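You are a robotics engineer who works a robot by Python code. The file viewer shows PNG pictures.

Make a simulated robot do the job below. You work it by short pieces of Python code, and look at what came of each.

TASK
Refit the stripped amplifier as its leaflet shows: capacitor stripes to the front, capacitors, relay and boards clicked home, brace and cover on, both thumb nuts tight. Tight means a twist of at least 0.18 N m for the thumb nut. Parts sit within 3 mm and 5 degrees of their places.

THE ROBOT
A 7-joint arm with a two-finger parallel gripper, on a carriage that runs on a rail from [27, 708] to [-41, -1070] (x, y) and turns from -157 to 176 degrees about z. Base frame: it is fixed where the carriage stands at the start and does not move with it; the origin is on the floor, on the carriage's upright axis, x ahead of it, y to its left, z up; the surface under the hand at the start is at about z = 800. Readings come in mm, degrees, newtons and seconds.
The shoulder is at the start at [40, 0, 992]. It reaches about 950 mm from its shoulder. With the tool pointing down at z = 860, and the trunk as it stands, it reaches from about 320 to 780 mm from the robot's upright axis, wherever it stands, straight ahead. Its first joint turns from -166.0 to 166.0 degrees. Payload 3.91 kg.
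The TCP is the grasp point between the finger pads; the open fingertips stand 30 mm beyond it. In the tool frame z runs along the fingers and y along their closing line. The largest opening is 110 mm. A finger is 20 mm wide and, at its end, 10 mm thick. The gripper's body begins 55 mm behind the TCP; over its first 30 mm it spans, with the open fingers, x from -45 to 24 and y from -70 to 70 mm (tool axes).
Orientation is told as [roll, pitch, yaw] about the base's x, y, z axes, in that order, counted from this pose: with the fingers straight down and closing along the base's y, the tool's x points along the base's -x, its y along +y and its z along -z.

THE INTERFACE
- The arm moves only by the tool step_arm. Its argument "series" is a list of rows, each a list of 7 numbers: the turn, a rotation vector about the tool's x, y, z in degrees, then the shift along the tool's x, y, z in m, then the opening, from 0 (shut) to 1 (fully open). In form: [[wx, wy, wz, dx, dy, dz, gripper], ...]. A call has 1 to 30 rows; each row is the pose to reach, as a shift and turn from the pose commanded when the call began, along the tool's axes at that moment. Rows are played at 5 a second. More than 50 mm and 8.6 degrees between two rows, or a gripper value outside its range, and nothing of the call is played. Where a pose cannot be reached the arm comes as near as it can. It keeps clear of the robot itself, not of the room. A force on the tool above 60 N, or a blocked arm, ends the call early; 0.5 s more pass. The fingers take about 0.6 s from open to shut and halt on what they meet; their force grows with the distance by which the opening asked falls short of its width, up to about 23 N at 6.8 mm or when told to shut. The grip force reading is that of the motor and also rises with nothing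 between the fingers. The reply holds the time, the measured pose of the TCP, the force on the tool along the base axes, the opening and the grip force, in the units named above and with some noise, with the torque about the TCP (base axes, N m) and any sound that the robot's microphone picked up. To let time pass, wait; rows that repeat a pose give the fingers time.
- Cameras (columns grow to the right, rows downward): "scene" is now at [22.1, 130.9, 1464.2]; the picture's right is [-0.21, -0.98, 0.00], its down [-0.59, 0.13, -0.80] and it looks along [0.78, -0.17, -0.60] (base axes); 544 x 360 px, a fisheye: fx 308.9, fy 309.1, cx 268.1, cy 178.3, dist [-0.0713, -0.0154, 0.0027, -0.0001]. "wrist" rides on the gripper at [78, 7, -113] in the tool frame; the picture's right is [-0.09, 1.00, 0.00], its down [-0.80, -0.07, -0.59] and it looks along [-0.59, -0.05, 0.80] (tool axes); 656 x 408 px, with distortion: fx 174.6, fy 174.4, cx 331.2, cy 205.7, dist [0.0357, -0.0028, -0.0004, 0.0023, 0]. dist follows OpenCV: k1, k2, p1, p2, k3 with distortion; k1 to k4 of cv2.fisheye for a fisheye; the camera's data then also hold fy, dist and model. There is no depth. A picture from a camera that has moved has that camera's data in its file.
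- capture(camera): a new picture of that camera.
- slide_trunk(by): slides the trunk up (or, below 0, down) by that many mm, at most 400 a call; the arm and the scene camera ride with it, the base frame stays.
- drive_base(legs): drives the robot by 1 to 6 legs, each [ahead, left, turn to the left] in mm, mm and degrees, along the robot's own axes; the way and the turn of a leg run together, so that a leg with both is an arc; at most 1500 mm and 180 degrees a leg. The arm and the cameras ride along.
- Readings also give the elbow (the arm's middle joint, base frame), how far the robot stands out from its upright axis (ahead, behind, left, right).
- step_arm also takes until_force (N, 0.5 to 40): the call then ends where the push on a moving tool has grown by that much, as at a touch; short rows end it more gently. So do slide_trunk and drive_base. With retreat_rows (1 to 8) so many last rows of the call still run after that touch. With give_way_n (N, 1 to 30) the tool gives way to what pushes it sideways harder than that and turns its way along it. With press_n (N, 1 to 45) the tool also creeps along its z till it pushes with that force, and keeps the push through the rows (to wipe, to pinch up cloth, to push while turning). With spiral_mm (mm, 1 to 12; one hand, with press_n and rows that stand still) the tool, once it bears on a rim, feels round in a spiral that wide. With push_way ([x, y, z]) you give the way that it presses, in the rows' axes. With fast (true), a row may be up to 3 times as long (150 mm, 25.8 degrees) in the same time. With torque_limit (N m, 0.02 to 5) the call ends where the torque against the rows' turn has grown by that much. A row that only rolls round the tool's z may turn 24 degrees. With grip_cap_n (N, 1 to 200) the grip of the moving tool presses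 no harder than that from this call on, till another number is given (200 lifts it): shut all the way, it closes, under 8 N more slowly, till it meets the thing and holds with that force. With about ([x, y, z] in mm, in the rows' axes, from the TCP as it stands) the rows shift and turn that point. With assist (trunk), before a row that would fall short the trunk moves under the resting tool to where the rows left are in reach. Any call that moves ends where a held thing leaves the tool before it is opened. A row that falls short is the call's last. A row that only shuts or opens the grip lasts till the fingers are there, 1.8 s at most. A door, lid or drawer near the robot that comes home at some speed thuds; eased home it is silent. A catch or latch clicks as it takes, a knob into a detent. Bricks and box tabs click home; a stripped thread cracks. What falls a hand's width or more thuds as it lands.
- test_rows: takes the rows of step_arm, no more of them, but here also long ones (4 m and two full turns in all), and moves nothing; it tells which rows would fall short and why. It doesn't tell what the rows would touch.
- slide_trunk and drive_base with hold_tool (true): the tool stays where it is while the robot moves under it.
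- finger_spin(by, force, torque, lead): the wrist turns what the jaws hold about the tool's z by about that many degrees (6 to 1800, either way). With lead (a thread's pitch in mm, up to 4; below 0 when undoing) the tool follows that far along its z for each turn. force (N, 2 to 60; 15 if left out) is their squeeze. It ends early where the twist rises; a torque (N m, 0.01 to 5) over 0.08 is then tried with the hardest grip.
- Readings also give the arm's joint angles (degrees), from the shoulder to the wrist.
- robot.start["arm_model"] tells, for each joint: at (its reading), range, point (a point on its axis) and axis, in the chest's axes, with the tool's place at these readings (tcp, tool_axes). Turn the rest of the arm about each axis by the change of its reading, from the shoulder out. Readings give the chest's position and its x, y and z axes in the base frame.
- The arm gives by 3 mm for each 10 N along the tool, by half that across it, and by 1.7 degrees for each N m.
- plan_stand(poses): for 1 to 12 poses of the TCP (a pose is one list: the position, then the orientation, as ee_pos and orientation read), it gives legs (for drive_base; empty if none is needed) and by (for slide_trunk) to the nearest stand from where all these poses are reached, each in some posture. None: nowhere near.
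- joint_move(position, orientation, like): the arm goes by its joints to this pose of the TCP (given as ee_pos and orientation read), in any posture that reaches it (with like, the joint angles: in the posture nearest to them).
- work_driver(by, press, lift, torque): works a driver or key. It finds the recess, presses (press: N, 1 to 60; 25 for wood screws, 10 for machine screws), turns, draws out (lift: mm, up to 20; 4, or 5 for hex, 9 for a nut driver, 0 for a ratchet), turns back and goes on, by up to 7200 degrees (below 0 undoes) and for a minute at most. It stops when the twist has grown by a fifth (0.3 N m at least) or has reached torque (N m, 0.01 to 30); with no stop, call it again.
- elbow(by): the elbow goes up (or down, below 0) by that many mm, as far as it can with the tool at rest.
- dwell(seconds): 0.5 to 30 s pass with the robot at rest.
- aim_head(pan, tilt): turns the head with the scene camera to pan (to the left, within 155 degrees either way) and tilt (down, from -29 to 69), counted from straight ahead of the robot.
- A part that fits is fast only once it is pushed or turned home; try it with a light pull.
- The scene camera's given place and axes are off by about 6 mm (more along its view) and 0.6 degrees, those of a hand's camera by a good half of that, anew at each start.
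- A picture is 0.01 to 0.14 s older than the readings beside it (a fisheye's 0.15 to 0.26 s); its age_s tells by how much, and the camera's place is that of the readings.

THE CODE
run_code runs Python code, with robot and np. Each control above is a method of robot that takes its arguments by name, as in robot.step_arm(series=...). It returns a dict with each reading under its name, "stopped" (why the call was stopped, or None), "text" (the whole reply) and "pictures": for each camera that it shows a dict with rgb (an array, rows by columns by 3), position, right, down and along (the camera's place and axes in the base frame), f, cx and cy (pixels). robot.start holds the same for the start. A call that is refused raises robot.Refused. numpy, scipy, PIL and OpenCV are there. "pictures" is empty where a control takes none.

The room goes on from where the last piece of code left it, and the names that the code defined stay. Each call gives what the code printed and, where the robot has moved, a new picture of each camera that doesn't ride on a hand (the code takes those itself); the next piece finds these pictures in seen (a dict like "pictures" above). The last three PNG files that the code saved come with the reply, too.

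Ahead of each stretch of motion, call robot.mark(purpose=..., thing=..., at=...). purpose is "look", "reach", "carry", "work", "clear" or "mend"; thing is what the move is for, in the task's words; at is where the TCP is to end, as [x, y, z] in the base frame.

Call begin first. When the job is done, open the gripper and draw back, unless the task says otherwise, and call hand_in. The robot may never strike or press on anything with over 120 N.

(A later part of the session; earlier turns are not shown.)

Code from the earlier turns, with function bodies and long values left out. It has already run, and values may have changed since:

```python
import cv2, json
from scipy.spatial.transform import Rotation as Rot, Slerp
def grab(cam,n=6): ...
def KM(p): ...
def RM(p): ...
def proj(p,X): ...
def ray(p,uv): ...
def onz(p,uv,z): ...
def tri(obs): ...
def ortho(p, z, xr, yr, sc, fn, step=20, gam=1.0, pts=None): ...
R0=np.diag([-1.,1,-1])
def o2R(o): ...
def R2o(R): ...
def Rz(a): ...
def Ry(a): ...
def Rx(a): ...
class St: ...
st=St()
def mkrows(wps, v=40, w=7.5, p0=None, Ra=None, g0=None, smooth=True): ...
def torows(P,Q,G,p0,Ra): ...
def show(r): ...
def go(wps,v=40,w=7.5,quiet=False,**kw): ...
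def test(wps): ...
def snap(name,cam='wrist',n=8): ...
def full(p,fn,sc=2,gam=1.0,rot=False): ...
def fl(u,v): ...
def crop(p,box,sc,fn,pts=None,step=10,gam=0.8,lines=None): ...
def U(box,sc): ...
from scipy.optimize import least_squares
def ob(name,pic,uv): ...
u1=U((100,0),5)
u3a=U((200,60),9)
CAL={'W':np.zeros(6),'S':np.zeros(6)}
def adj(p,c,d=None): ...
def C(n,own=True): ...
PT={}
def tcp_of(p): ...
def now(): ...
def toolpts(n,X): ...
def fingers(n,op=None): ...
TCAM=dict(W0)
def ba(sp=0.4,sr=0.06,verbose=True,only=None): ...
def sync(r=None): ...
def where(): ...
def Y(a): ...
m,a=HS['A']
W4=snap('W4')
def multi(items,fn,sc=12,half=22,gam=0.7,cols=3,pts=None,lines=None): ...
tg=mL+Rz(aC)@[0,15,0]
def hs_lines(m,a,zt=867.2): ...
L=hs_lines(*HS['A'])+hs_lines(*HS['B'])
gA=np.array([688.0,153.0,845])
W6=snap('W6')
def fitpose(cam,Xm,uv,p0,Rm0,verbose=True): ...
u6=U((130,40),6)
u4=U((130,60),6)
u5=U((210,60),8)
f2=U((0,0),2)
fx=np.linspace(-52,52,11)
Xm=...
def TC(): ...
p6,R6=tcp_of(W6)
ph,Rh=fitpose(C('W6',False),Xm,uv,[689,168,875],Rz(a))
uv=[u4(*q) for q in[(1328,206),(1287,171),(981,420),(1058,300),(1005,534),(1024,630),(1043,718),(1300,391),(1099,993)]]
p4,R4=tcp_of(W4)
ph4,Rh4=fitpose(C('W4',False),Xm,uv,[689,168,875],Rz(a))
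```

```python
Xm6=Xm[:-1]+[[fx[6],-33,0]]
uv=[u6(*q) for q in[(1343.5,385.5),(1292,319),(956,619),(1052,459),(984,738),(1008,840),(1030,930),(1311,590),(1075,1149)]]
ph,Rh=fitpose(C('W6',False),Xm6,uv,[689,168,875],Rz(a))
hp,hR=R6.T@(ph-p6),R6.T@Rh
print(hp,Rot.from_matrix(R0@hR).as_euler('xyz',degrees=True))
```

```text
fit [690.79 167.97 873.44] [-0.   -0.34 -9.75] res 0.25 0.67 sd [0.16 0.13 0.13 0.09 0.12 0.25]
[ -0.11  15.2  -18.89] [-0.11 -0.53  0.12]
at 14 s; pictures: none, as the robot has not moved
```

```python
from scipy.ndimage import gaussian_filter1d
def flow(wps,v=35,w=7.5,acc=8,blend=12,dry=False,hold=0,quiet=False,**kw):
    """smooth path through waypoints (pos,R,open,vmax); v mm/row, w deg/row, acc mm/row^2"""
    P=[st.p];Q=[st.R];G=[st.g];V=[v];k=v/w
    for wp in wps:
        p,R,g=P[-1],Q[-1],G[-1];q=np.array(wp[0],float);S=R if wp[1] is None else wp[1];h=g if len(wp)<3 or wp[2] is None else wp[2]/110
        rv=Rot.from_matrix(R.T@S).as_rotvec();n=max(1,int(np.ceil(max(np.linalg.norm(q-p),k*np.degrees(np.linalg.norm(rv))))))
        for i in range(1,n+1):
            t=i/n;P.append(p+(q-p)*t);Q.append(R@Rot.from_rotvec(rv*t).as_matrix());G.append(g+(h-g)*t);V.append(wp[3] if len(wp)>3 else v)
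    P=np.array(P);N=len(P);q=Rot.from_matrix(np.array(Q)).as_quat()
    for i in range(1,N):
        if q[i]@q[i-1]<0:q[i]*=-1
    if blend and N>3:
        def sm(A):
            m=N-1;B=np.concatenate([2*A[0]-A[m:0:-1],A,2*A[-1]-A[-2::-1]]);return gaussian_filter1d(B,min(blend,N/4.5),axis=0)[m:m+N]
        P=sm(P);q=sm(q)
    V=np.array(V,float);V[0]=V[-1]=acc/2
    for i in range(1,N):V[i]=min(V[i],np.sqrt(V[i-1]**2+2*acc))
    for i in range(N-2,-1,-1):V[i]=min(V[i],np.sqrt(V[i+1]**2+2*acc))
    T=np.r_[0,np.cumsum(2/(V[1:]+V[:-1]))];n=int(np.ceil(T[-1]));s=np.interp(np.arange(1,n+1)/n*T[-1],T,np.arange(N))
    it=lambda A:np.array([np.interp(s,np.arange(N),A[:,j]) for j in range(A.shape[1])]).T
    P=list(it(P));Q=list(Rot.from_quat(it(q)).as_matrix());G=list(np.interp(s,np.arange(N),G))
    P+=[P[-1]]*hold;Q+=[Q[-1]]*hold;G+=[G[-1]]*hold
    if dry: return P,Q,G
    return play(P,Q,G,quiet,**kw)
def play(P,Q,G,quiet=False,**kw):
    n=len(P);k=int(np.ceil(n/30));m=int(np.ceil(n/k))
    for i in range(0,n,m):
        r=robot.step_arm(series=torows(P[i:i+m],Q[i:i+m],G[i:i+m],st.p,st.R),**kw); st.last=r
        j=min(n,i+m)-1; st.p,st.R,st.g=P[j],Q[j],G[j]
        if not quiet or r['stopped']: show(r)
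        if r['stopped'] or 'commanded pose is now' in r['text']:
            sync(r)
            if r['stopped']: break
    where();return r
def shift(pa,pb,box):
    x0,y0,x1,y1=box;A=cv2.cvtColor(pa['rgb'],cv2.COLOR_RGB2GRAY);B=cv2.cvtColor(pb['rgb'],cv2.COLOR_RGB2GRAY)
    r=cv2.matchTemplate(B[max(0,y0-15):y1+15,x0-15:x1+15],A[y0:y1,x0:x1],cv2.TM_CCOEFF_NORMED);j,i=np.unravel_index(r.argmax(),r.shape)
    sp=lambda a,b,c:0.5*(a-c)/(a-2*b+c)
    try: return round(i-15+sp(*r[j,i-1:i+2]),2),round(j-min(15,y0)+sp(*r[j-1:j+2,i]),2),round(r.max(),2)
    except Exception: return i-15,j-15,r.max()
robot.mark(purpose='carry',thing='heat sink',at=[tg[0],tg[1],855])
flow([(gA+[0,0,38],Y(a))],v=10,acc=4)
W7=snap('W7');print(shift(W6,W7,(310,170,358,228)));crop(C('W7'),(200,40,400,250),5,'b.png')
```

```text
t 15.0 pos [689.0, 154.5, 883.8] ori [0.0, 0.0, -10.0] F [-0.7, 0.0, -2.3] T [-0.02, -0.01, -0.01] open 34.5 gf 23.1 J [-24.7, 53.7, -23.0, 61.5, 19.8, 68.3, 13.0] stop None
   >> joints allow a turn about the tool's z of: [170.0, -210.0]
  tcp [689.41 154.43 884.29] [ 0.04  0.07 -9.93] | cmd [688. 153. 883.] [ 0.    0.   -9.85]
(np.float64(-0.15), np.float64(-0.01), np.float32(1.0))
at 15 s; pictures: scene, b.png
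```

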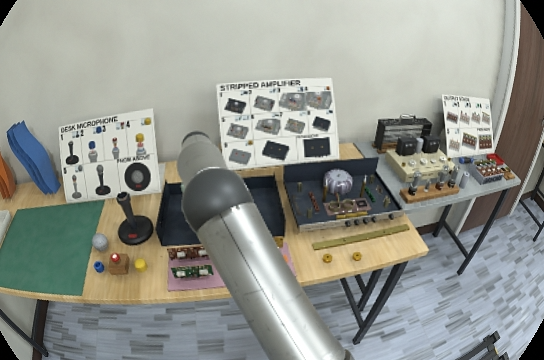

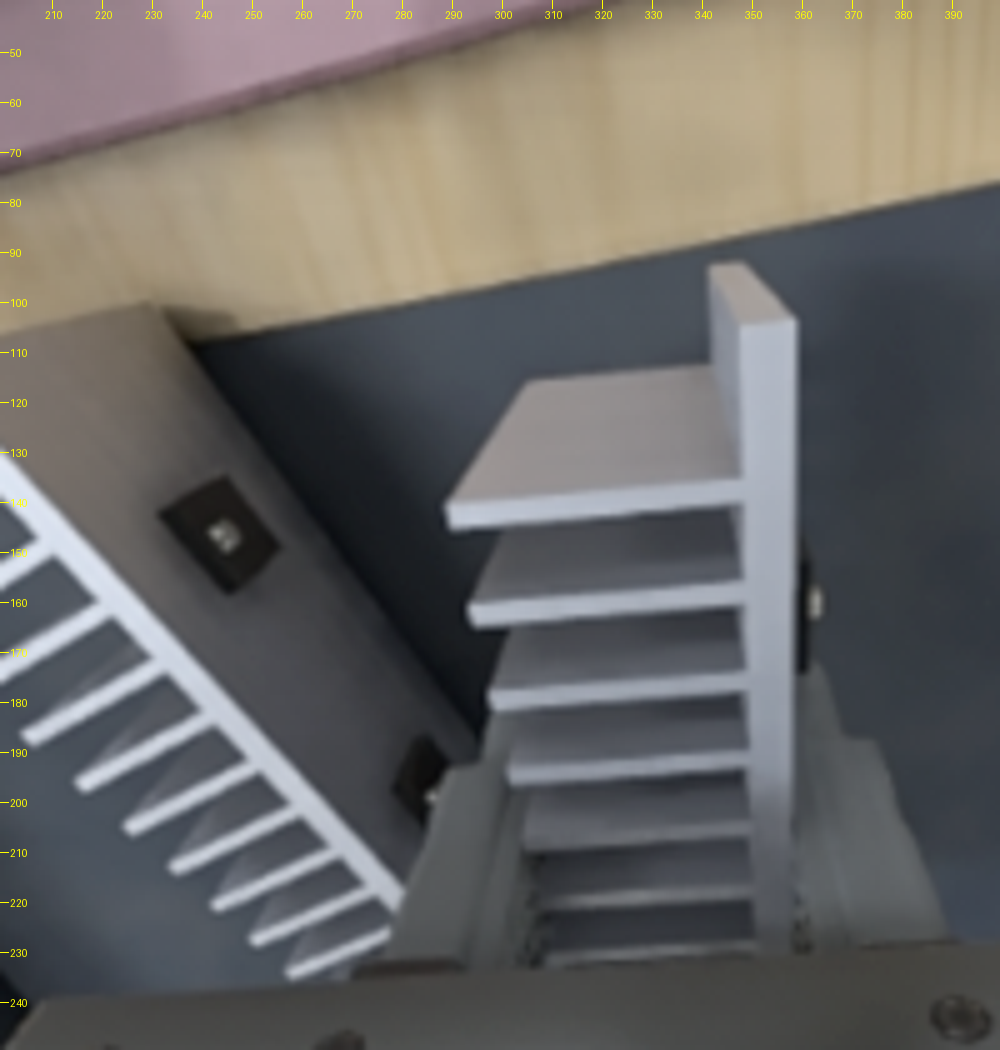

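```python
d=PT['gLB']-PT['gLF'];aC=np.degrees(np.arctan2(d[1],d[0]));mL=(PT['gLB']+PT['gLF'])/2
tg=mL+Rz(aC)@[0,15.2,0];tg[2]=903
flow([([688,153,948],Y(a),None,18),([700,10,950],Y(-100)),([tg[0],tg[1],948],Y(aC-180)),(tg,Y(aC-180),None,18)],v=30,w=7.5,acc=5)
W8=snap('W8');print(shift(W6,W8,(310,170,358,228)));full(W8,'w.png',2,0.8)
crop(C('W8'),(290,60,400,150),12,'b.png',pts=[PT['gLB']])
```

```text
t 19.0 pos [701.2, 16.9, 949.9] ori [0.1, 0.0, -96.5] F [-0.2, 0.0, -2.1] T [0.01, 0.01, 0.02] open 34.5 gf 23.0 J [-20.2, 52.6, -40.2, 59.3, 31.7, 77.6, 82.2] stop None
   >> joints allow a turn about the tool's z of: [100.0, -280.0]
t 22.6 pos [721.0, -140.1, 903.0] ori [-0.1, 0.1, 176.3] F [-0.6, 0.4, -2.8] T [0.01, 0.03, -0.01] open 34.5 gf 23.2 J [-7.4, 65.1, -53.0, 48.8, 47.1, 82.2, 153.8] stop None
   >> joints allow a turn about the tool's z of: [20.0, -350.0]
  tcp [ 722.76 -140.31  903.91] [ -0.06   0.22 176.25] | cmd [ 721.27 -139.79  903.  ] [  0.     0.   176.11]
(np.float64(-0.16), np.float64(-0.18), np.float32(0.78))
at 23 s; pictures: scene, w.png, b.png
```

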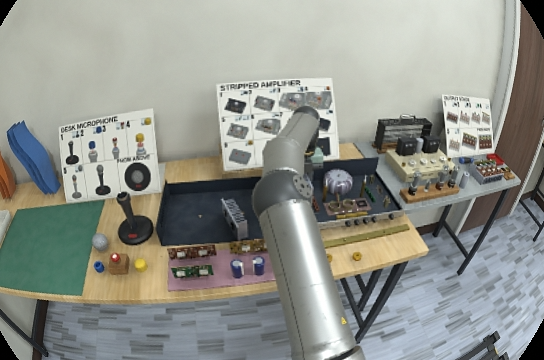

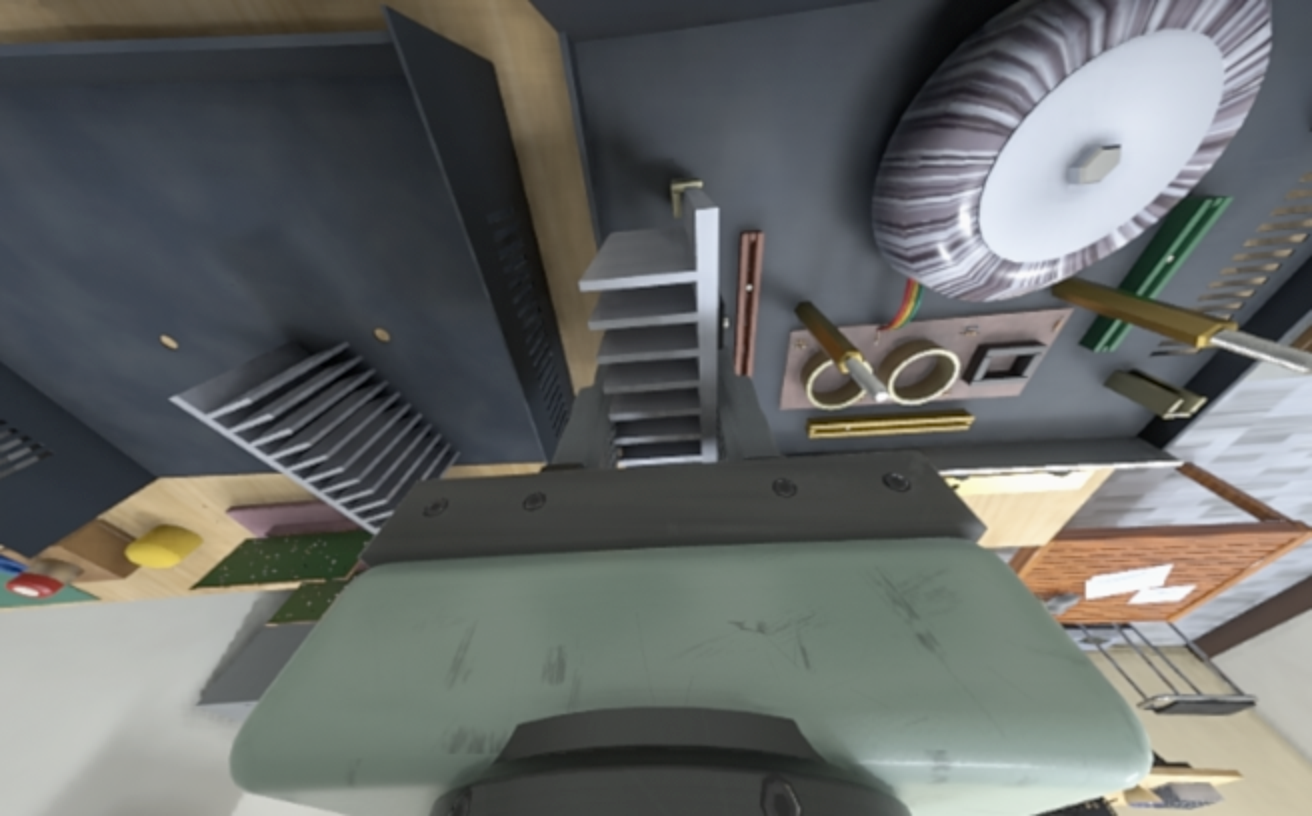

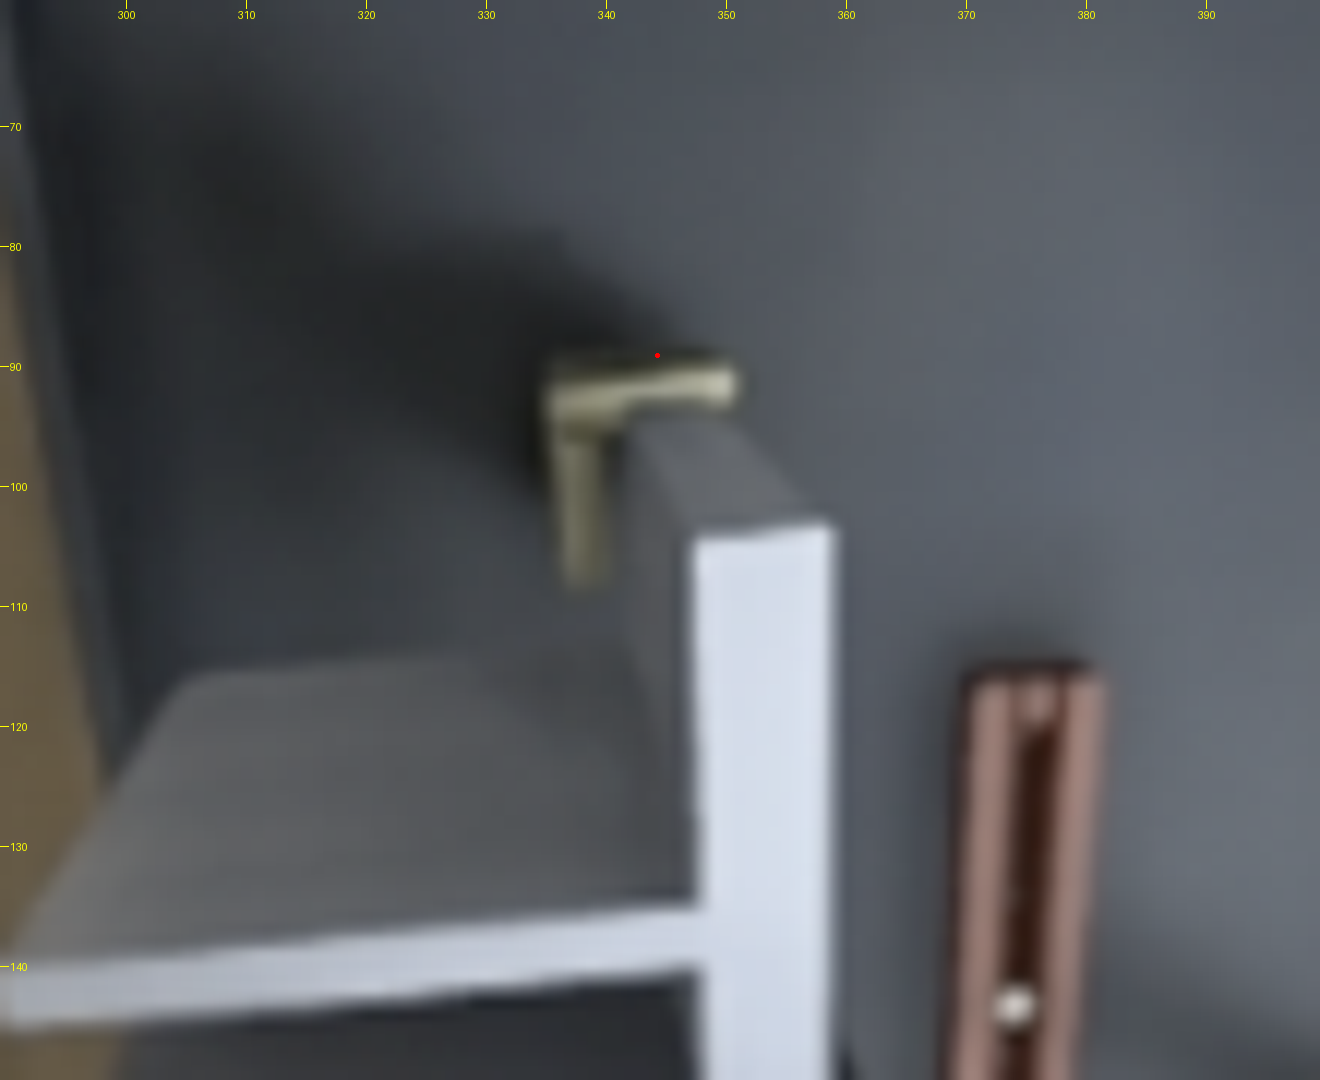

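```python
ob('gLB','W8',U((290,60),12)(642,392))
nm=['bolt','keyRed','keyGreen','keyYel','postL','pcbFL','pcbBL','pcbBR','pcbFR','covHoleL']
bk=multi([(C('W8'),PT[n]) for n in nm]+[(C('W8'),(585,200)),(C('W8'),(640,180))],'a.png',sc=10,half=20,cols=4,pts=[PT[n] for n in nm],gam=0.8)
```

```text
at 23 s; pictures: a.png
```

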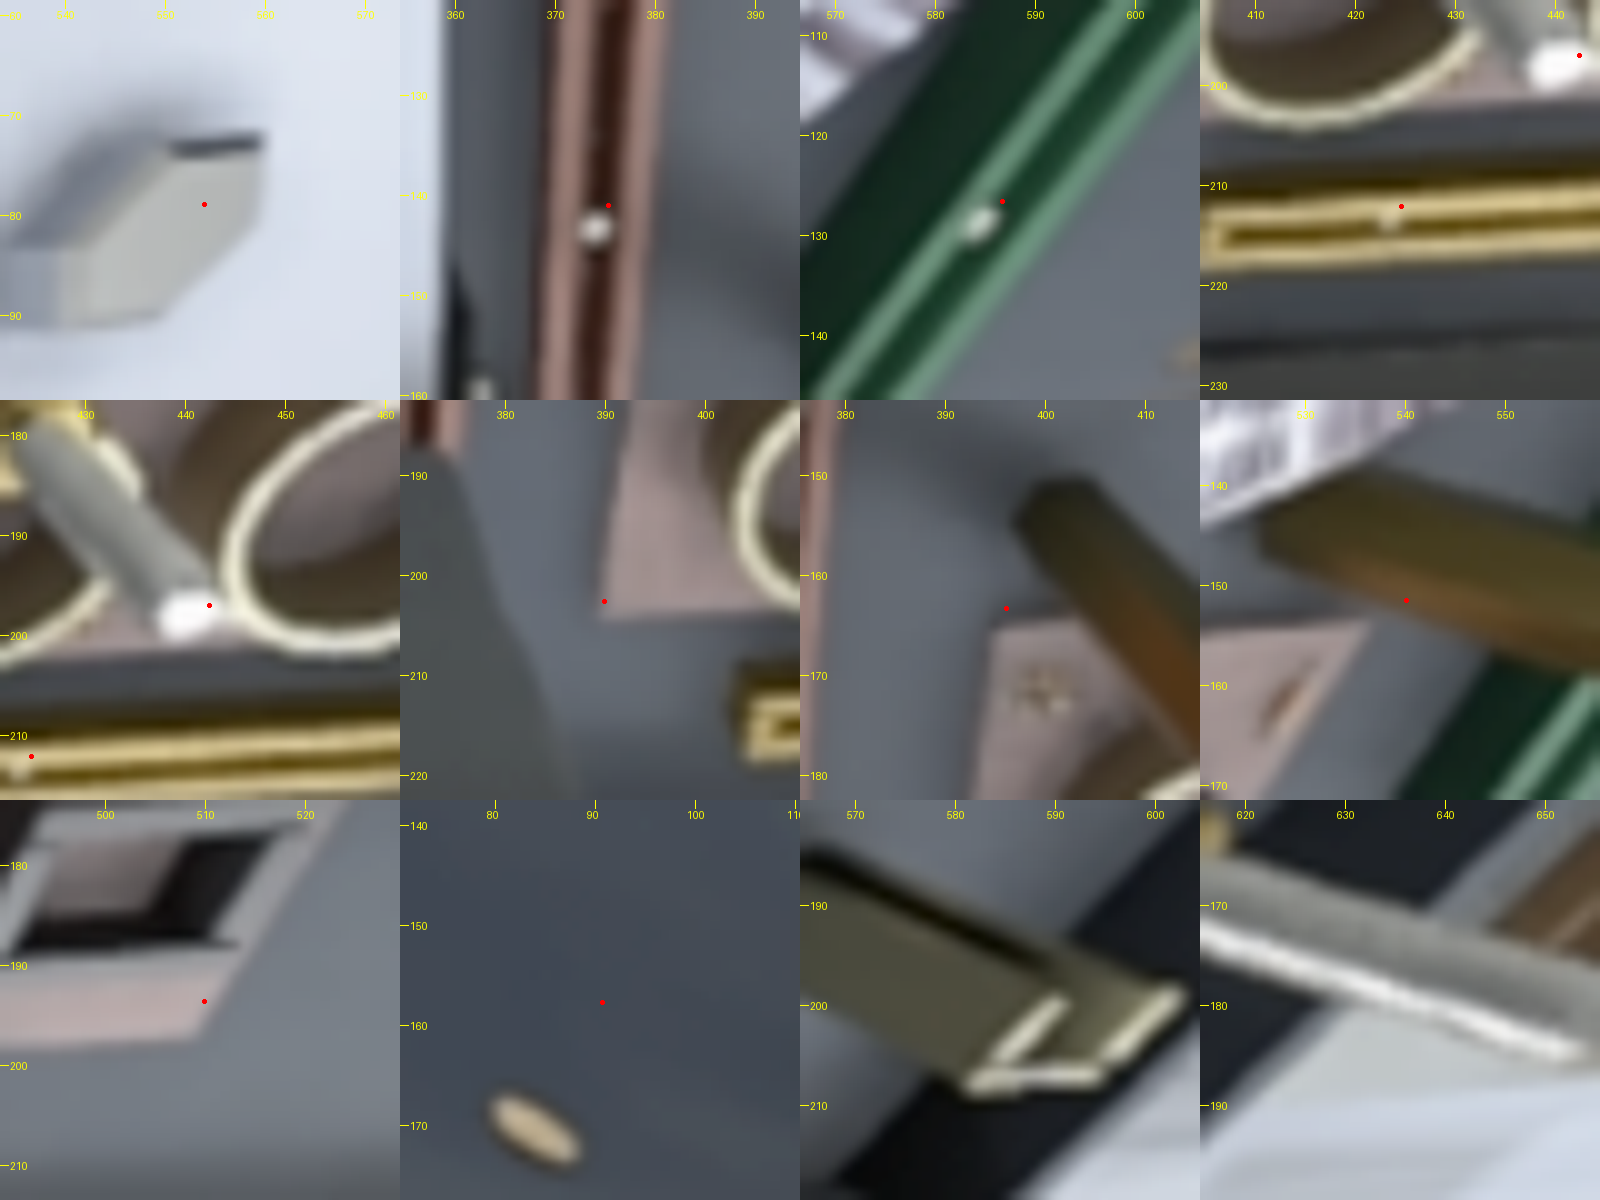

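```python
for n,q in dict(bolt=(166,235),keyRed=(596,228),keyGreen=(980,223),keyYel=(1390,221),postL=(187,615),pcbFL=(597,621),pcbBL=(991,628),pcbBR=(1373,620),pcbFR=(197,1038),covHoleL=(536,1130)).items(): ob(n,'W8',bk(*q))
ob('gRF','W8',bk(1033,1079));ob('gRF','W1',u1(143,128))
ob('covHoleR','W8',f2(382,335));ob('covHoleR','W1',fl(205,673))
ba()
def held(n):
    c=C(n);t=TC();R=RM(c)@RM(t).T;return c['position']-R@t['position'],R
print(held('W8'),tcp_of(W8)[0])
ph,Rh=fitpose(TC(),Xm6,[u6(*q) for q in[(1343.5,385.5),(1292,319),(956,619),(1052,459),(984,738),(1008,840),(1030,930),(1311,590),(1075,1149)]],hp,hR)
p,R=held('W8')
ends=p+(ph+np.array([[-66.5,0,-64.5],[66.5,0,-64.5]])@Rh.T)@R.T;print(ends,ends.mean(0))
d=PT['gLB']-PT['gLF'];aC=np.degrees(np.arctan2(d[1],d[0]));mL=(PT['gLB']+PT['gLF'])/2;print(aC,mL,np.linalg.norm(d))
print((ends-mL)@Rz(aC))
```

```text
calW [-0.09 -0.09 -0.28 -0.25 -1.22  2.1 ] +- [0.08 0.06 0.06 0.28 0.34 0.51] calS [-0. -0.  0. -0.  0.  0.]
finger err [0.65 0.43] [-0.21  0.13]
W0 [-0.01 -0.07  0.01  0.24 -0.02  0.27] rms 0.19 worst pcbFR 0.45
W1 [ 0.02  0.04  0.01 -0.46  0.16  0.  ] rms 0.14 worst pcbBR 0.32
W3 [ 0.11  0.02  0.02  0.21 -0.17 -0.67] rms 0.17 worst gLB 0.46
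W4 [-0.07  0.    0.02  0.18  0.28  0.76] rms 0.26 worst hsB_f4 0.57
W5 [ 0.01  0.02  0.03 -0.17  0.24 -0.24] rms 0.24 worst hsB_near 0.47
W6 [-0.01 -0.02 -0.05 -0.23 -0.18  0.01] rms 0.24 worst hsB_f4 0.51
W8 [ 0.   -0.03 -0.01  0.2  -0.31 -0.07] rms 0.16 worst pcbFL 0.41
markL [ 649.   -238.65  815.36] [0.4 0.4 0.7]
markR [ 645.67 -286.66  815.29] [0.5 0.5 0.7]
spot1 [586.01 -85.98 799.07] [0.4 0.6 0.8]
spot2 [ 573.94 -168.57  798.96] [0.4 0.8 0.8]
spot3 [ 571.07 -240.7   799.05] [0.5 0.8 0.8]
pcbFL [ 645.1  -209.83  814.48] [0.4 0.4 0.7]
pcbFR [ 634.6  -361.66  815.46] [0.5 0.6 0.8]
pcbBL [ 703.45 -213.67  815.24] [0.4 0.4 0.7]
pcbBR [ 692.68 -365.57  815.34] [0.5 0.6 0.7]
bolt [ 771.46 -293.74  865.77] [0.5 0.5 0.7]
keyRed [ 734.65 -188.71  818.98] [0.4 0.4 0.7]
keyGreen [ 714.74 -391.53  819.08] [0.6 0.7 0.8]
keyYel [ 625.05 -256.63  819.28] [0.5 0.5 0.7]
postL [ 714.06 -221.45  903.49] [0.4 0.4 0.6]
hsA_near [621.77 179.89 866.76] [0.4 0.5 1.1]
hsB_near [607.97  74.36 867.03] [0.3 0.4 0.7]
covNL_bot [638.72 306.34 799.45] [0.6 1.1 1.7]
covNL_top [638.   307.37 871.23] [0.6 1.2 1.5]
gLF [ 650.51 -149.56  845.06] [0.4 0.4 0.6]
gLB [ 787.74 -159.1   845.11] [0.4 0.4 0.7]
hsB_f0 [628.79  44.77 866.5 ] [0.3 0.7 0.9]
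hsB_f1 [639.05  46.94 866.23] [0.3 0.7 0.9]
hsB_f2 [649.48  48.24 865.36] [0.4 0.8 1. ]
hsB_f3 [659.79  50.42 864.98] [0.4 0.8 1. ]
hsB_f4 [669.84  53.33 865.37] [0.5 0.8 1. ]
hsB_f5 [679.95  55.88 865.93] [0.5 0.7 1. ]
hsB_scr [641.77  87.99 841.94] [0.4 0.8 1.4]
covHoleL [745.7  179.68 799.48] [0.5 0.5 0.8]
gRF [ 631.96 -418.13  845.2 ] [0.6 0.7 0.8]
covHoleR [732.2   44.06 799.88] [0.4 0.8 1. ]
(array([ 723.02, -140.6 ,  903.79]), array([[ 1.  , -0.07,  0.  ],
       [-0.07, -1.  ,  0.  ],
       [ 0.  , -0.  , -1.  ]])) [ 722.76 -140.31  903.91]
fit [  0.14  15.41 -19.55] [179.91   0.31 179.96] res 0.25 0.67 sd [0.16 0.13 0.13 0.1  0.11 0.25]
[[ 788.37 -160.14  858.77]
 [ 655.65 -151.51  858.9 ]] [ 722.01 -155.83  858.83]
-3.9773685270659764 [ 719.12 -154.33  845.08] 137.5634220308569
[[ 69.48  -0.99  13.69]
 [-63.52  -1.59  13.82]]
at 23 s; pictures: none, as the robot has not moved
```

```python
p,R=now()
tg=p+Rz(aC)@[-2.98,1.29,0];Rt=Rz(-0.26)@R
def corr(pt,Rt):
    p,R=now();return st.p+(np.array(pt)-p),Rt@R.T@st.R
q,S=corr([tg[0],tg[1],893],Rt)
flow([(q,S)],v=8,acc=4);print('want',tg,R2o(Rt))
```

```text
t 23.4 pos [719.0, -138.1, 892.6] ori [-0.1, 0.1, 175.7] F [-0.1, 0.9, -2.7] T [0.02, 0.02, -0.02] open 34.5 gf 23.6 J [-8.1, 65.2, -52.7, 50.7, 47.3, 80.7, 153.7] stop None
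   >> joints allow a turn about the tool's z of: [20.0, -350.0]
  tcp [ 719.24 -139.4   892.59] [ -0.18   0.25 175.74] | cmd [ 718.39 -138.3   892.09] [  0.     0.   175.85]
want [ 719.87 -138.82  903.91] [ -0.06   0.22 175.99]
at 23 s; pictures: scene
```

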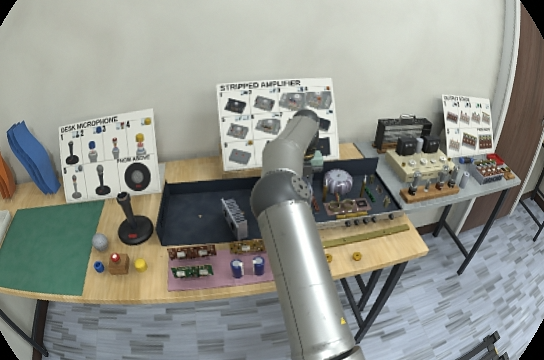

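```python
q=st.p+[0.5,0.5,0]
go([(q+[0,0,-8],Rz(0.15)@st.R,None,3),(q+[0,0,-42],None,None,5)],until_force=6)
W9=snap('W9');print(shift(W8,W9,(310,170,358,228)));full(W9,'w.png',2,0.8)
```

```text
t 25.9 pos [719.0, -137.5, 859.6] ori [0.0, 0.1, 175.8] F [-0.1, 0.0, -3.3] T [0.01, 0.01, -0.05] open 34.5 gf 23.5 J [-8.5, 67.0, -51.6, 52.9, 47.7, 77.2, 152.8] stop stopped in row 10: the force on the tool changed by as much as was asked; the commanded pose now lies on the row's line, as far along as the tool got
   >> joints allow a turn about the tool's z of: [20.0, -350.0] | stopped in row 10: the force on the tool changed by as much as was asked; the commanded pose now lies on the row's line, as far along as the tool got
(np.float64(-0.09), np.float64(-0.01), np.float32(0.99))
at 26 s; pictures: scene, w.png
```

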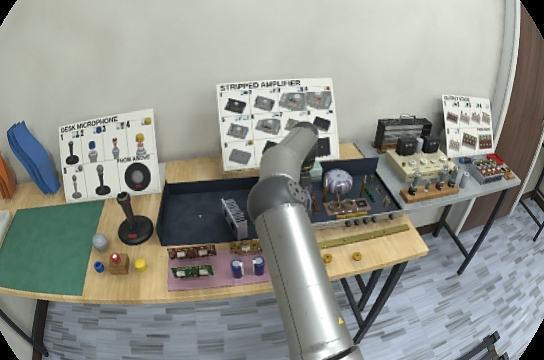

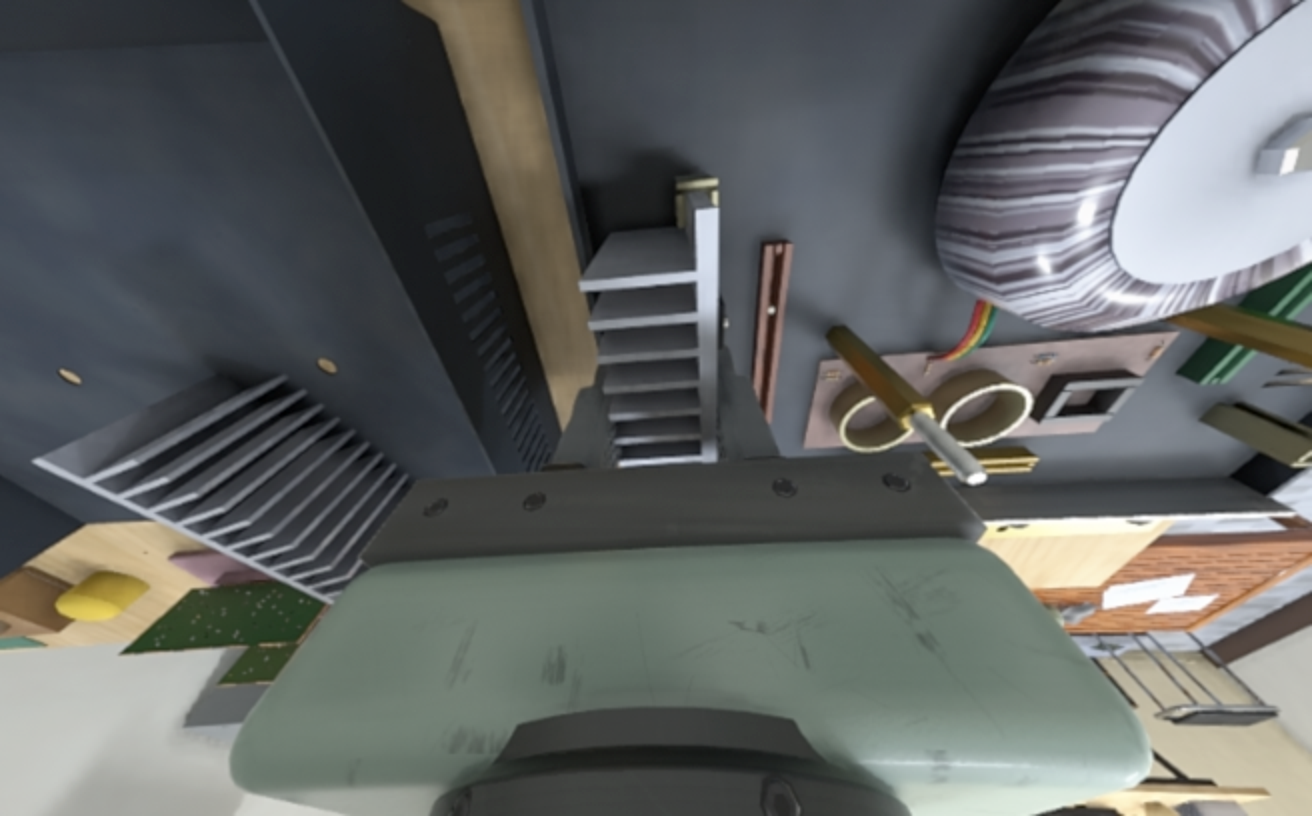

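```python
where()
go([(st.p+[0,0,-2.5],None),(st.p+[0,0,-2.5],None)]);where()
```

```text
tcp [ 718.83 -137.72  859.21] [  0.11   0.13 175.94] | cmd [ 718.83 -137.72  859.21] [  0.11   0.13 175.94]
t 26.3 pos [719.3, -137.8, 857.4] ori [0.0, 0.1, 175.8] F [-0.1, -1.2, -2.9] T [-0.01, -0.02, 0.01] open 34.5 gf 23.0 J [-8.5, 67.1, -51.5, 52.9, 47.7, 77.0, 152.8] stop None
   >> joints allow a turn about the tool's z of: [20.0, -350.0]
  tcp [ 719.67 -139.05  857.47] [ -0.03   0.1  175.95] | cmd [ 718.83 -137.72  856.71] [  0.11   0.13 175.94]
at 26 s; pictures: scene
```

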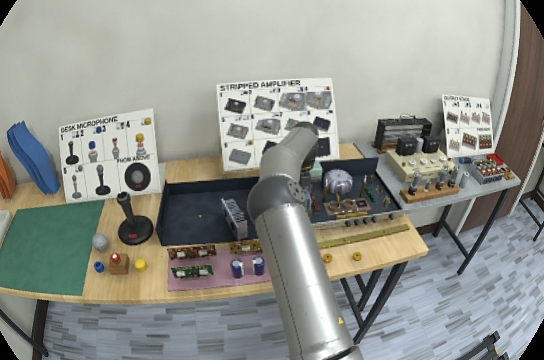

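```python
go([(st.p+[0,0,-3.5],None),(st.p+[0,0,-3.5],None)]);where()
```

```text
t 26.8 pos [719.3, -137.8, 857.4] ori [-0.1, 0.1, 175.8] F [-0.9, -1.1, 3.3] T [0.07, 0.08, -0.02] open 34.5 gf 23.4 J [-8.4, 67.2, -51.4, 52.8, 47.7, 77.0, 152.8] stop None
   >> joints allow a turn about the tool's z of: [20.0, -350.0]
  tcp [ 719.63 -139.06  857.34] [ -0.08   0.12 175.95] | cmd [ 718.83 -137.72  853.21] [  0.11   0.13 175.94]
at 27 s; pictures: scene
```

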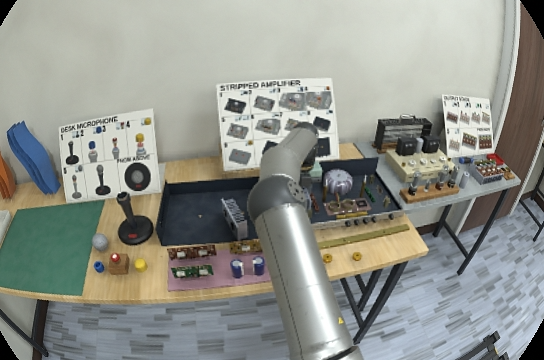

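```python
p,R=now()
robot.mark(purpose='clear',thing='heat sink',at=[p[0],p[1],935])
go([(st.p+[0,0,3],None,50)])
c=C('W3');X=onz(c,[u3a(271,208),u3a(848,1164)],866.3);d=X[1]-X[0];aB=np.degrees(np.arctan2(d[1],d[0]));mB=X.mean(0);gB=mB+Rz(aB)@[0,-15.2,0];gB[2]=845;print(gB,aB)
flow([([p[0],p[1],930],None,50,25)],v=30,acc=10)
robot.mark(purpose='reach',thing='heat sink',at=gB.tolist())
flow([([700,-35,935],Y(-86),56),([gB[0],gB[1],925],Y(aB),56)],v=30,w=8.4,acc=15)
W10=snap('W10');full(W10,'w.png',2,0.8);crop(C('W10'),(230,40,430,250),6,'b.png',lines=hs_lines(mB,aB,866.3))
```

```text
t 27.6 pos [718.8, -136.6, 858.8] ori [-0.1, 0.1, 175.8] F [0.7, 0.1, 0.3] T [0.0, 0.0, -0.03] open 50.2 gf 0.0 J [-8.6, 67.0, -51.4, 53.3, 47.7, 76.9, 152.7] stop None
   >> joints allow a turn about the tool's z of: [20.0, -350.0]
[676.23  73.2  845.  ] 12.414978748098981
t 29.0 pos [721.5, -136.5, 930.7] ori [0.0, 0.1, 175.8] F [-0.2, -0.1, -0.3] T [-0.02, 0.0, -0.02] open 50.2 gf 0.0 J [-6.8, 63.4, -52.1, 46.8, 45.2, 84.6, 155.7] stop None
   >> joints allow a turn about the tool's z of: [20.0, -350.0]
  tcp [ 722.3  -137.03  930.18] [ -0.03   0.09 175.79] | cmd [ 719.63 -139.06  930.  ] [  0.11   0.13 175.94]
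t 34.5 pos [676.9, 73.5, 927.6] ori [0.0, -0.1, 12.4] F [0.2, -0.1, 0.2] T [0.0, 0.01, 0.0] open 56.3 gf 0.1 J [-16.6, 45.7, -18.4, 68.0, 14.1, 68.2, -14.2] stop None
   >> joints allow a turn about the tool's z of: [210.0, -180.0]
  tcp [675.68  70.41 927.45] [ 0.01  0.04 12.44] | cmd [676.23  73.2  925.  ] [ 0.    0.   12.41]
at 34 s; pictures: scene, w.png, b.png
```

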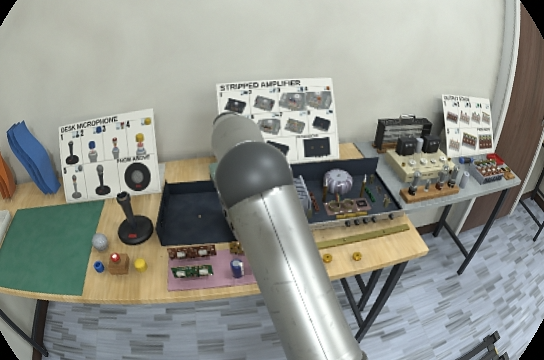

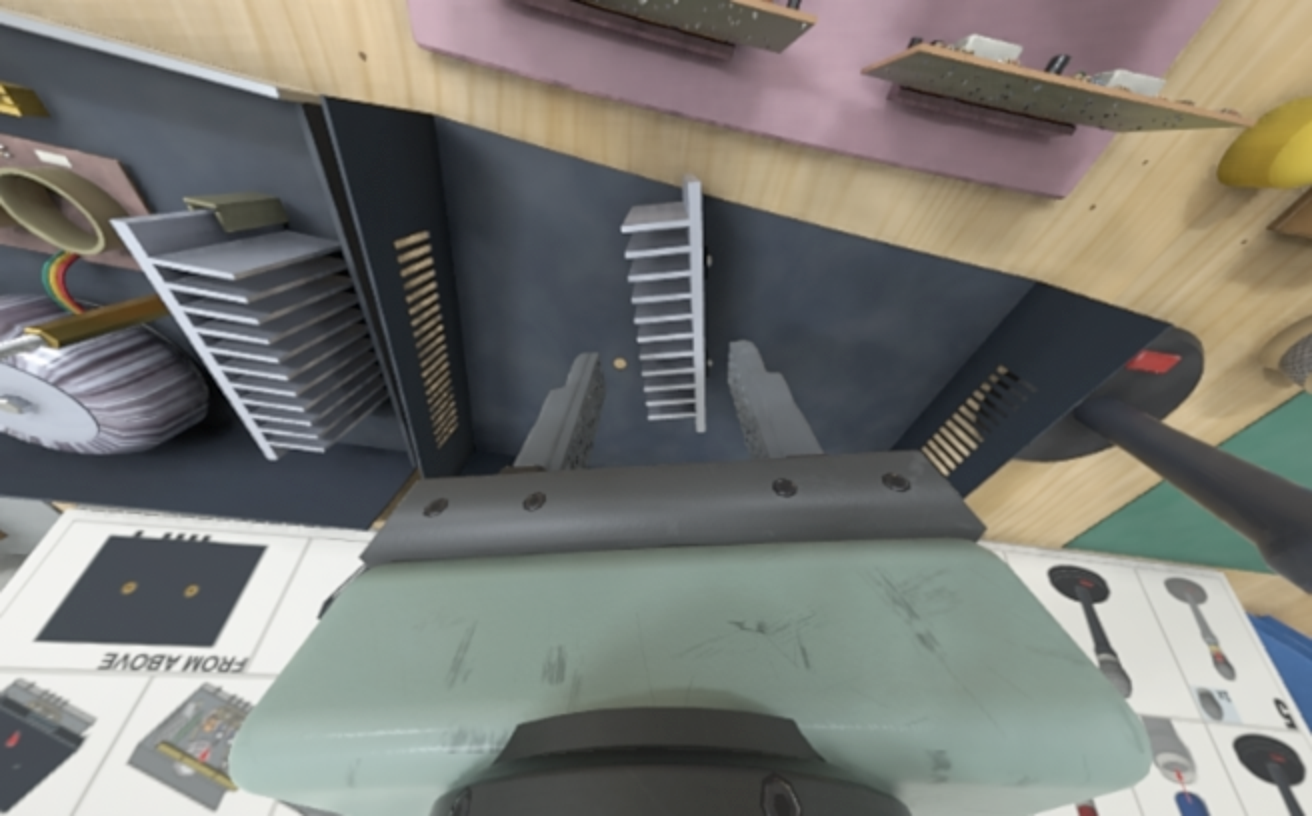

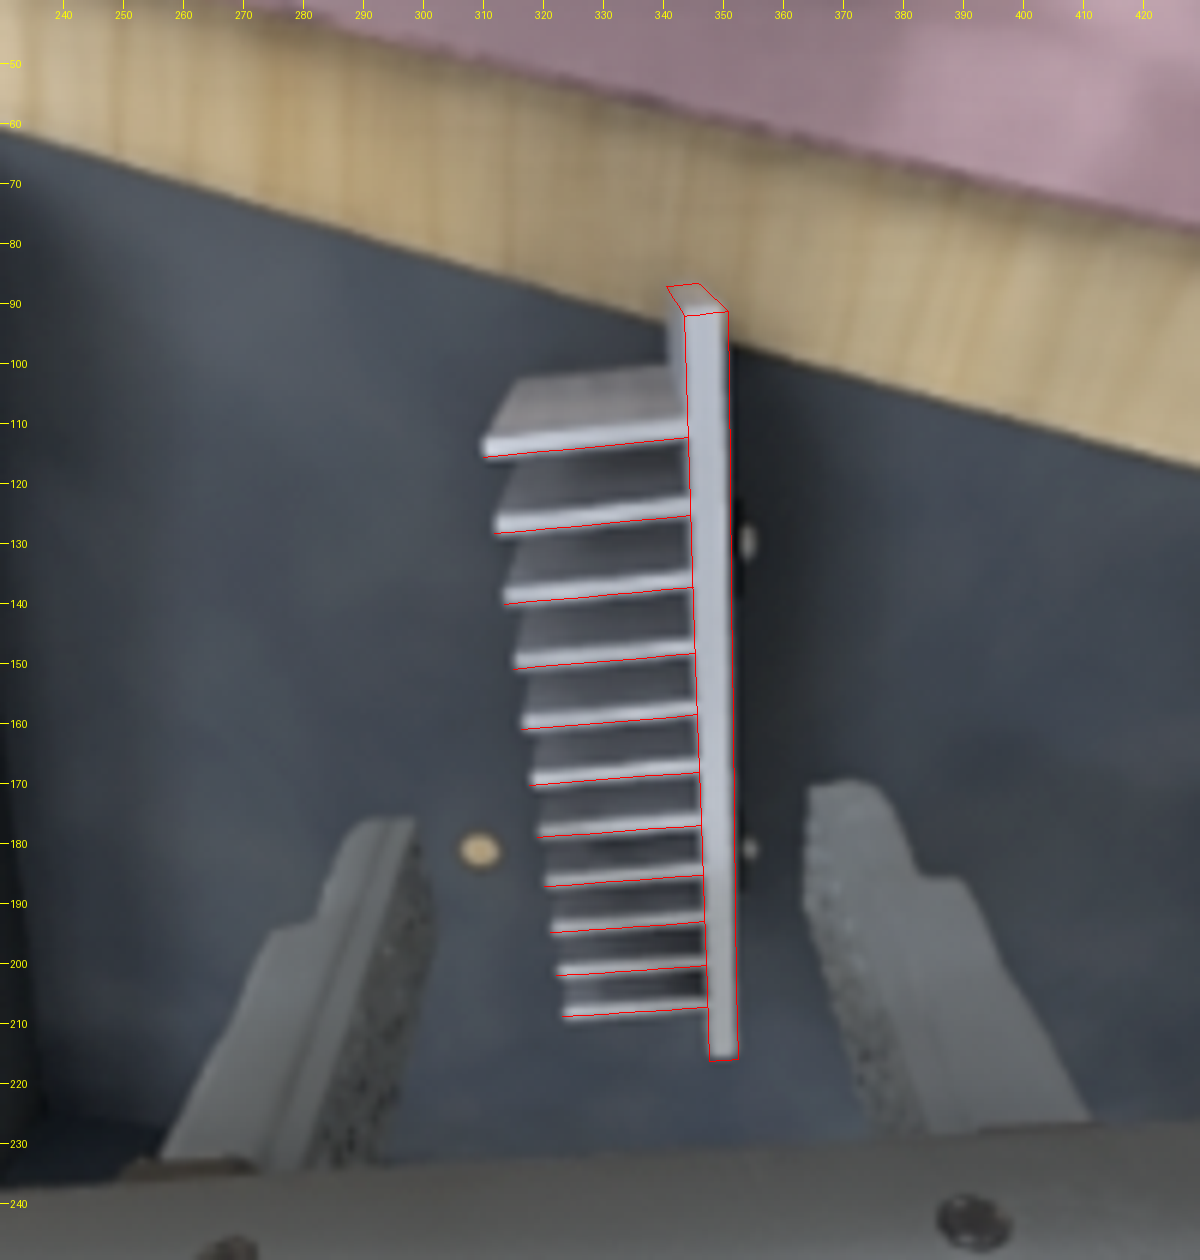

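```python
sync();gB[0]-=1
flow([(gB+[0,0,45],Y(aB),56),(gB,Y(aB),56)],v=28,acc=10)
go([(gB,Y(aB),0)]);where()
Wa=snap('W11')
robot.mark(purpose='carry',thing='heat sink',at=[700,-438,857])
flow([(gB+[0,0,8],None,0,4),(gB+[0,0,25],None,0,9)],v=10,acc=3)
Wb=snap('W12');print(shift(Wa,Wb,(310,170,358,228)),shift(W6,Wb,(310,170,358,228)),shift(W6,Wb,(285,110,358,170)));crop(C('W12'),(230,40,430,250),6,'b.png')
```

```text
t 36.0 pos [676.4, 77.7, 846.2] ori [0.1, -0.1, 12.3] F [-0.2, -0.2, 0.7] T [-0.05, 0.0, -0.03] open 56.3 gf 0.1 J [-17.3, 51.1, -18.1, 72.1, 16.5, 59.1, -15.2] stop None
   >> joints allow a turn about the tool's z of: [210.0, -190.0]
  tcp [675.73  77.87 845.12] [ 0.07 -0.09 12.29] | cmd [675.23  73.2  845.  ] [ 0.    0.   12.41]
t 36.5 pos [676.7, 77.7, 845.9] ori [0.0, -0.1, 12.3] F [-1.1, 0.7, -0.3] T [0.06, -0.11, 0.04] open 34.2 gf 23.1 J [-17.3, 51.1, -18.1, 72.1, 16.4, 59.1, -15.2] stop None
   >> mean force: [-0.13, 0.03, 0.54] | joints allow a turn about the tool's z of: [210.0, -190.0]
  tcp [676.04  77.78 844.73] [ 0.06 -0.1  12.3 ] | cmd [675.23  73.2  845.  ] [ 0.    0.   12.41]
t 38.0 pos [677.1, 76.6, 870.2] ori [0.0, -0.1, 12.3] F [-0.5, 0.3, -3.6] T [-0.01, -0.02, -0.01] open 34.5 gf 22.7 J [-17.2, 49.5, -18.4, 71.0, 15.8, 61.8, -14.9] stop None
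   >> joints allow a turn about the tool's z of: [210.0, -190.0]
  tcp [677.3   75.15 869.51] [ 0.   -0.08 12.44] | cmd [675.23  73.2  870.  ] [ 0.    0.   12.41]
(np.float64(-0.21), np.float64(-0.01), np.float32(1.0)) (np.float64(0.24), np.float64(1.24), np.float32(0.96)) (np.float64(-0.38), np.float64(0.9), np.float32(0.97))
at 38 s; pictures: scene, b.png
```

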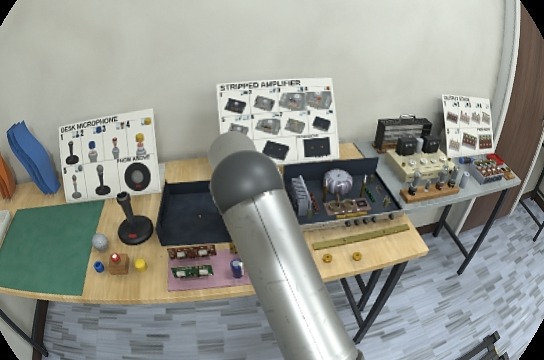

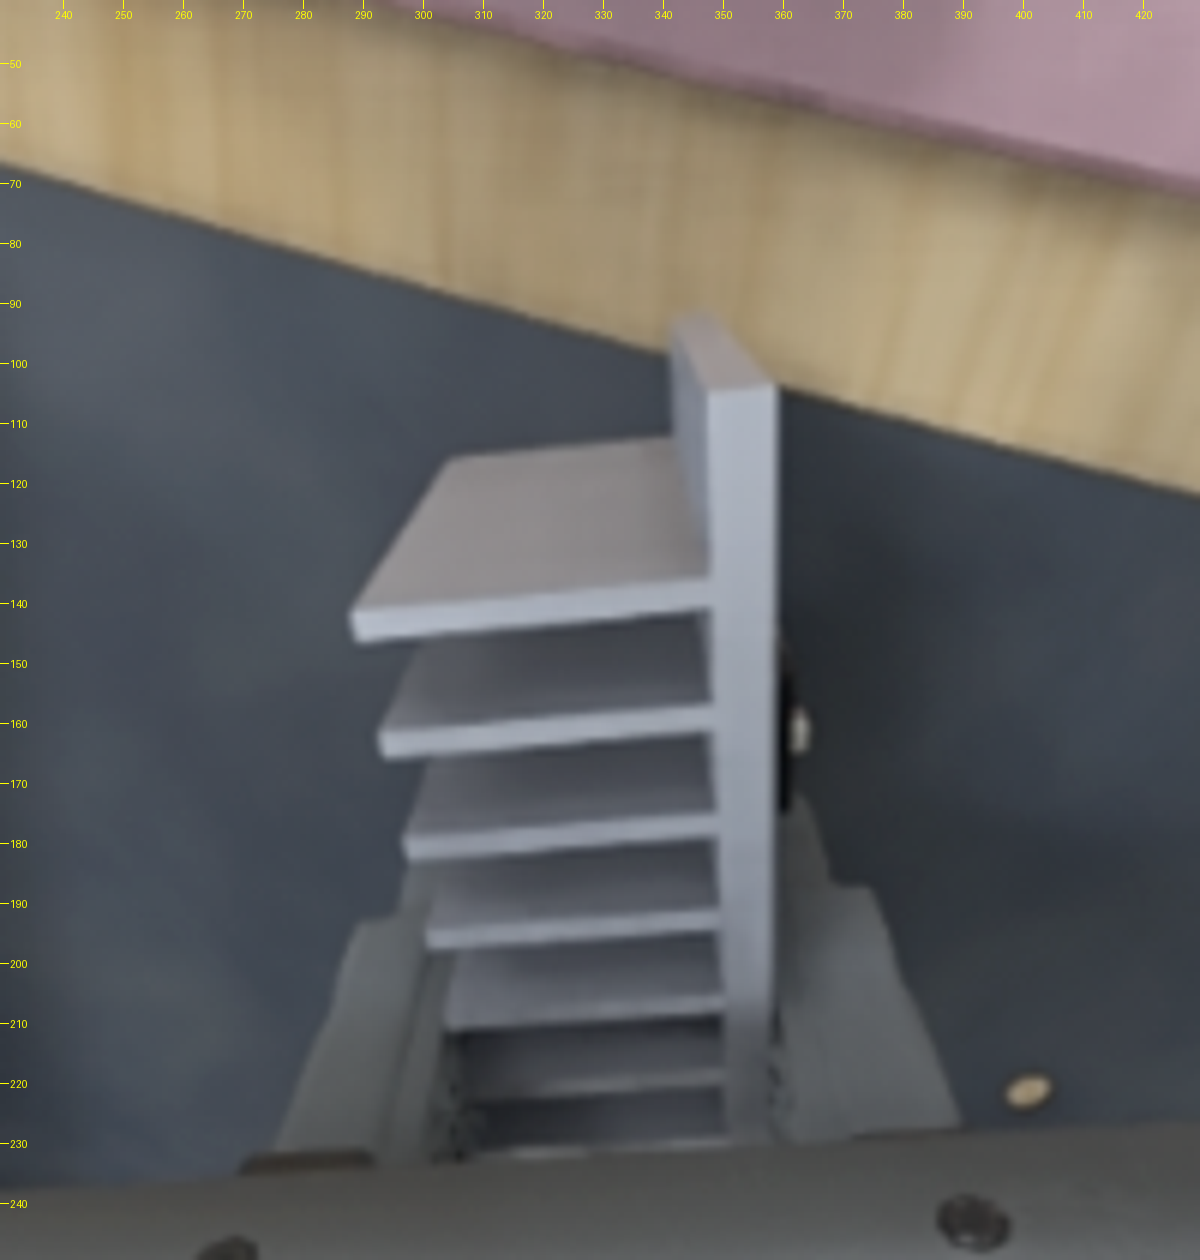

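```python
st.p=st.p+[0.5,2.8,-1.5]
mR=mL+Rz(aC)@[0,-269.2,0];tg=mR+Rz(aC)@[0,-15.3,0];tg[2]=900;print(tg)
flow([([678,72,935],Y(8),None,20),([690,40,968],Y(0))],v=25,acc=5)
r=robot.drive_base(legs=[[-7.6,-200,0]]);show(r);print(r['robot x, y, heading']);sync(r);where()
flow([([tg[0],tg[1]+10,966],Y(aC)),(tg+[0,0,45],Y(aC)),(tg,Y(aC),None,15)],v=35,acc=5)
W13=snap('W13');print(shift(Wb,W13,(310,170,358,228)));full(W13,'w.png',2,0.8)
nm=['bolt','keyRed','keyGreen','keyYel','postL','pcbFL','markL','markR','pcbBR','pcbFR','gRF','gLF']
bk=multi([(C('W13'),PT[n]) for n in nm],'a.png',sc=10,half=20,cols=4,pts=[PT[n] for n in nm],gam=0.8)
```

```text
[ 699.39 -438.15  900.  ]
t 40.3 pos [690.7, 40.3, 969.6] ori [-0.1, 0.0, 0.1] F [0.1, -0.1, -2.7] T [-0.03, 0.0, 0.02] open 34.5 gf 22.6 J [-14.4, 46.5, -21.5, 60.6, 15.8, 75.5, -4.8] stop None
   >> joints allow a turn about the tool's z of: [190.0, -190.0]
  tcp [691.04  38.77 968.12] [-0.16  0.08 -0.08] | cmd [690.  40. 968.] [ 0.  0. -0.]
t 42.0 pos [685.1, -161.6, 968.1] ori [0.2, -0.1, -0.3] F [0.0, 0.0, -2.9] T [-0.03, 0.01, -0.01] open 34.5 gf 23.0 J [-14.2, 46.5, -21.4, 60.5, 16.0, 75.6, -5.0] stop None
[-6.2, -202.0, -0.3]
  tcp [ 684.95 -162.29  968.14] [ 0.1  -0.04 -0.14] | cmd [ 684.95 -162.29  968.14] [ 0.1  -0.04 -0.14]
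t 46.0 pos [699.0, -435.3, 900.2] ori [0.0, -0.1, -4.1] F [-0.2, -0.8, -2.8] T [-0.04, 0.0, 0.04] open 34.5 gf 23.6 J [12.5, 61.0, -19.2, 43.0, 17.2, 77.9, -21.9] stop None
   >> joints allow a turn about the tool's z of: [200.0, -160.0]
  tcp [ 698.18 -438.67  898.07] [ 0.05  0.02 -4.09] | cmd [ 699.39 -438.15  900.  ] [ 0.    0.   -3.98]
(np.float64(-0.08), np.float64(-0.02), np.float32(0.97))
at 46 s; pictures: scene, w.png, a.png
```

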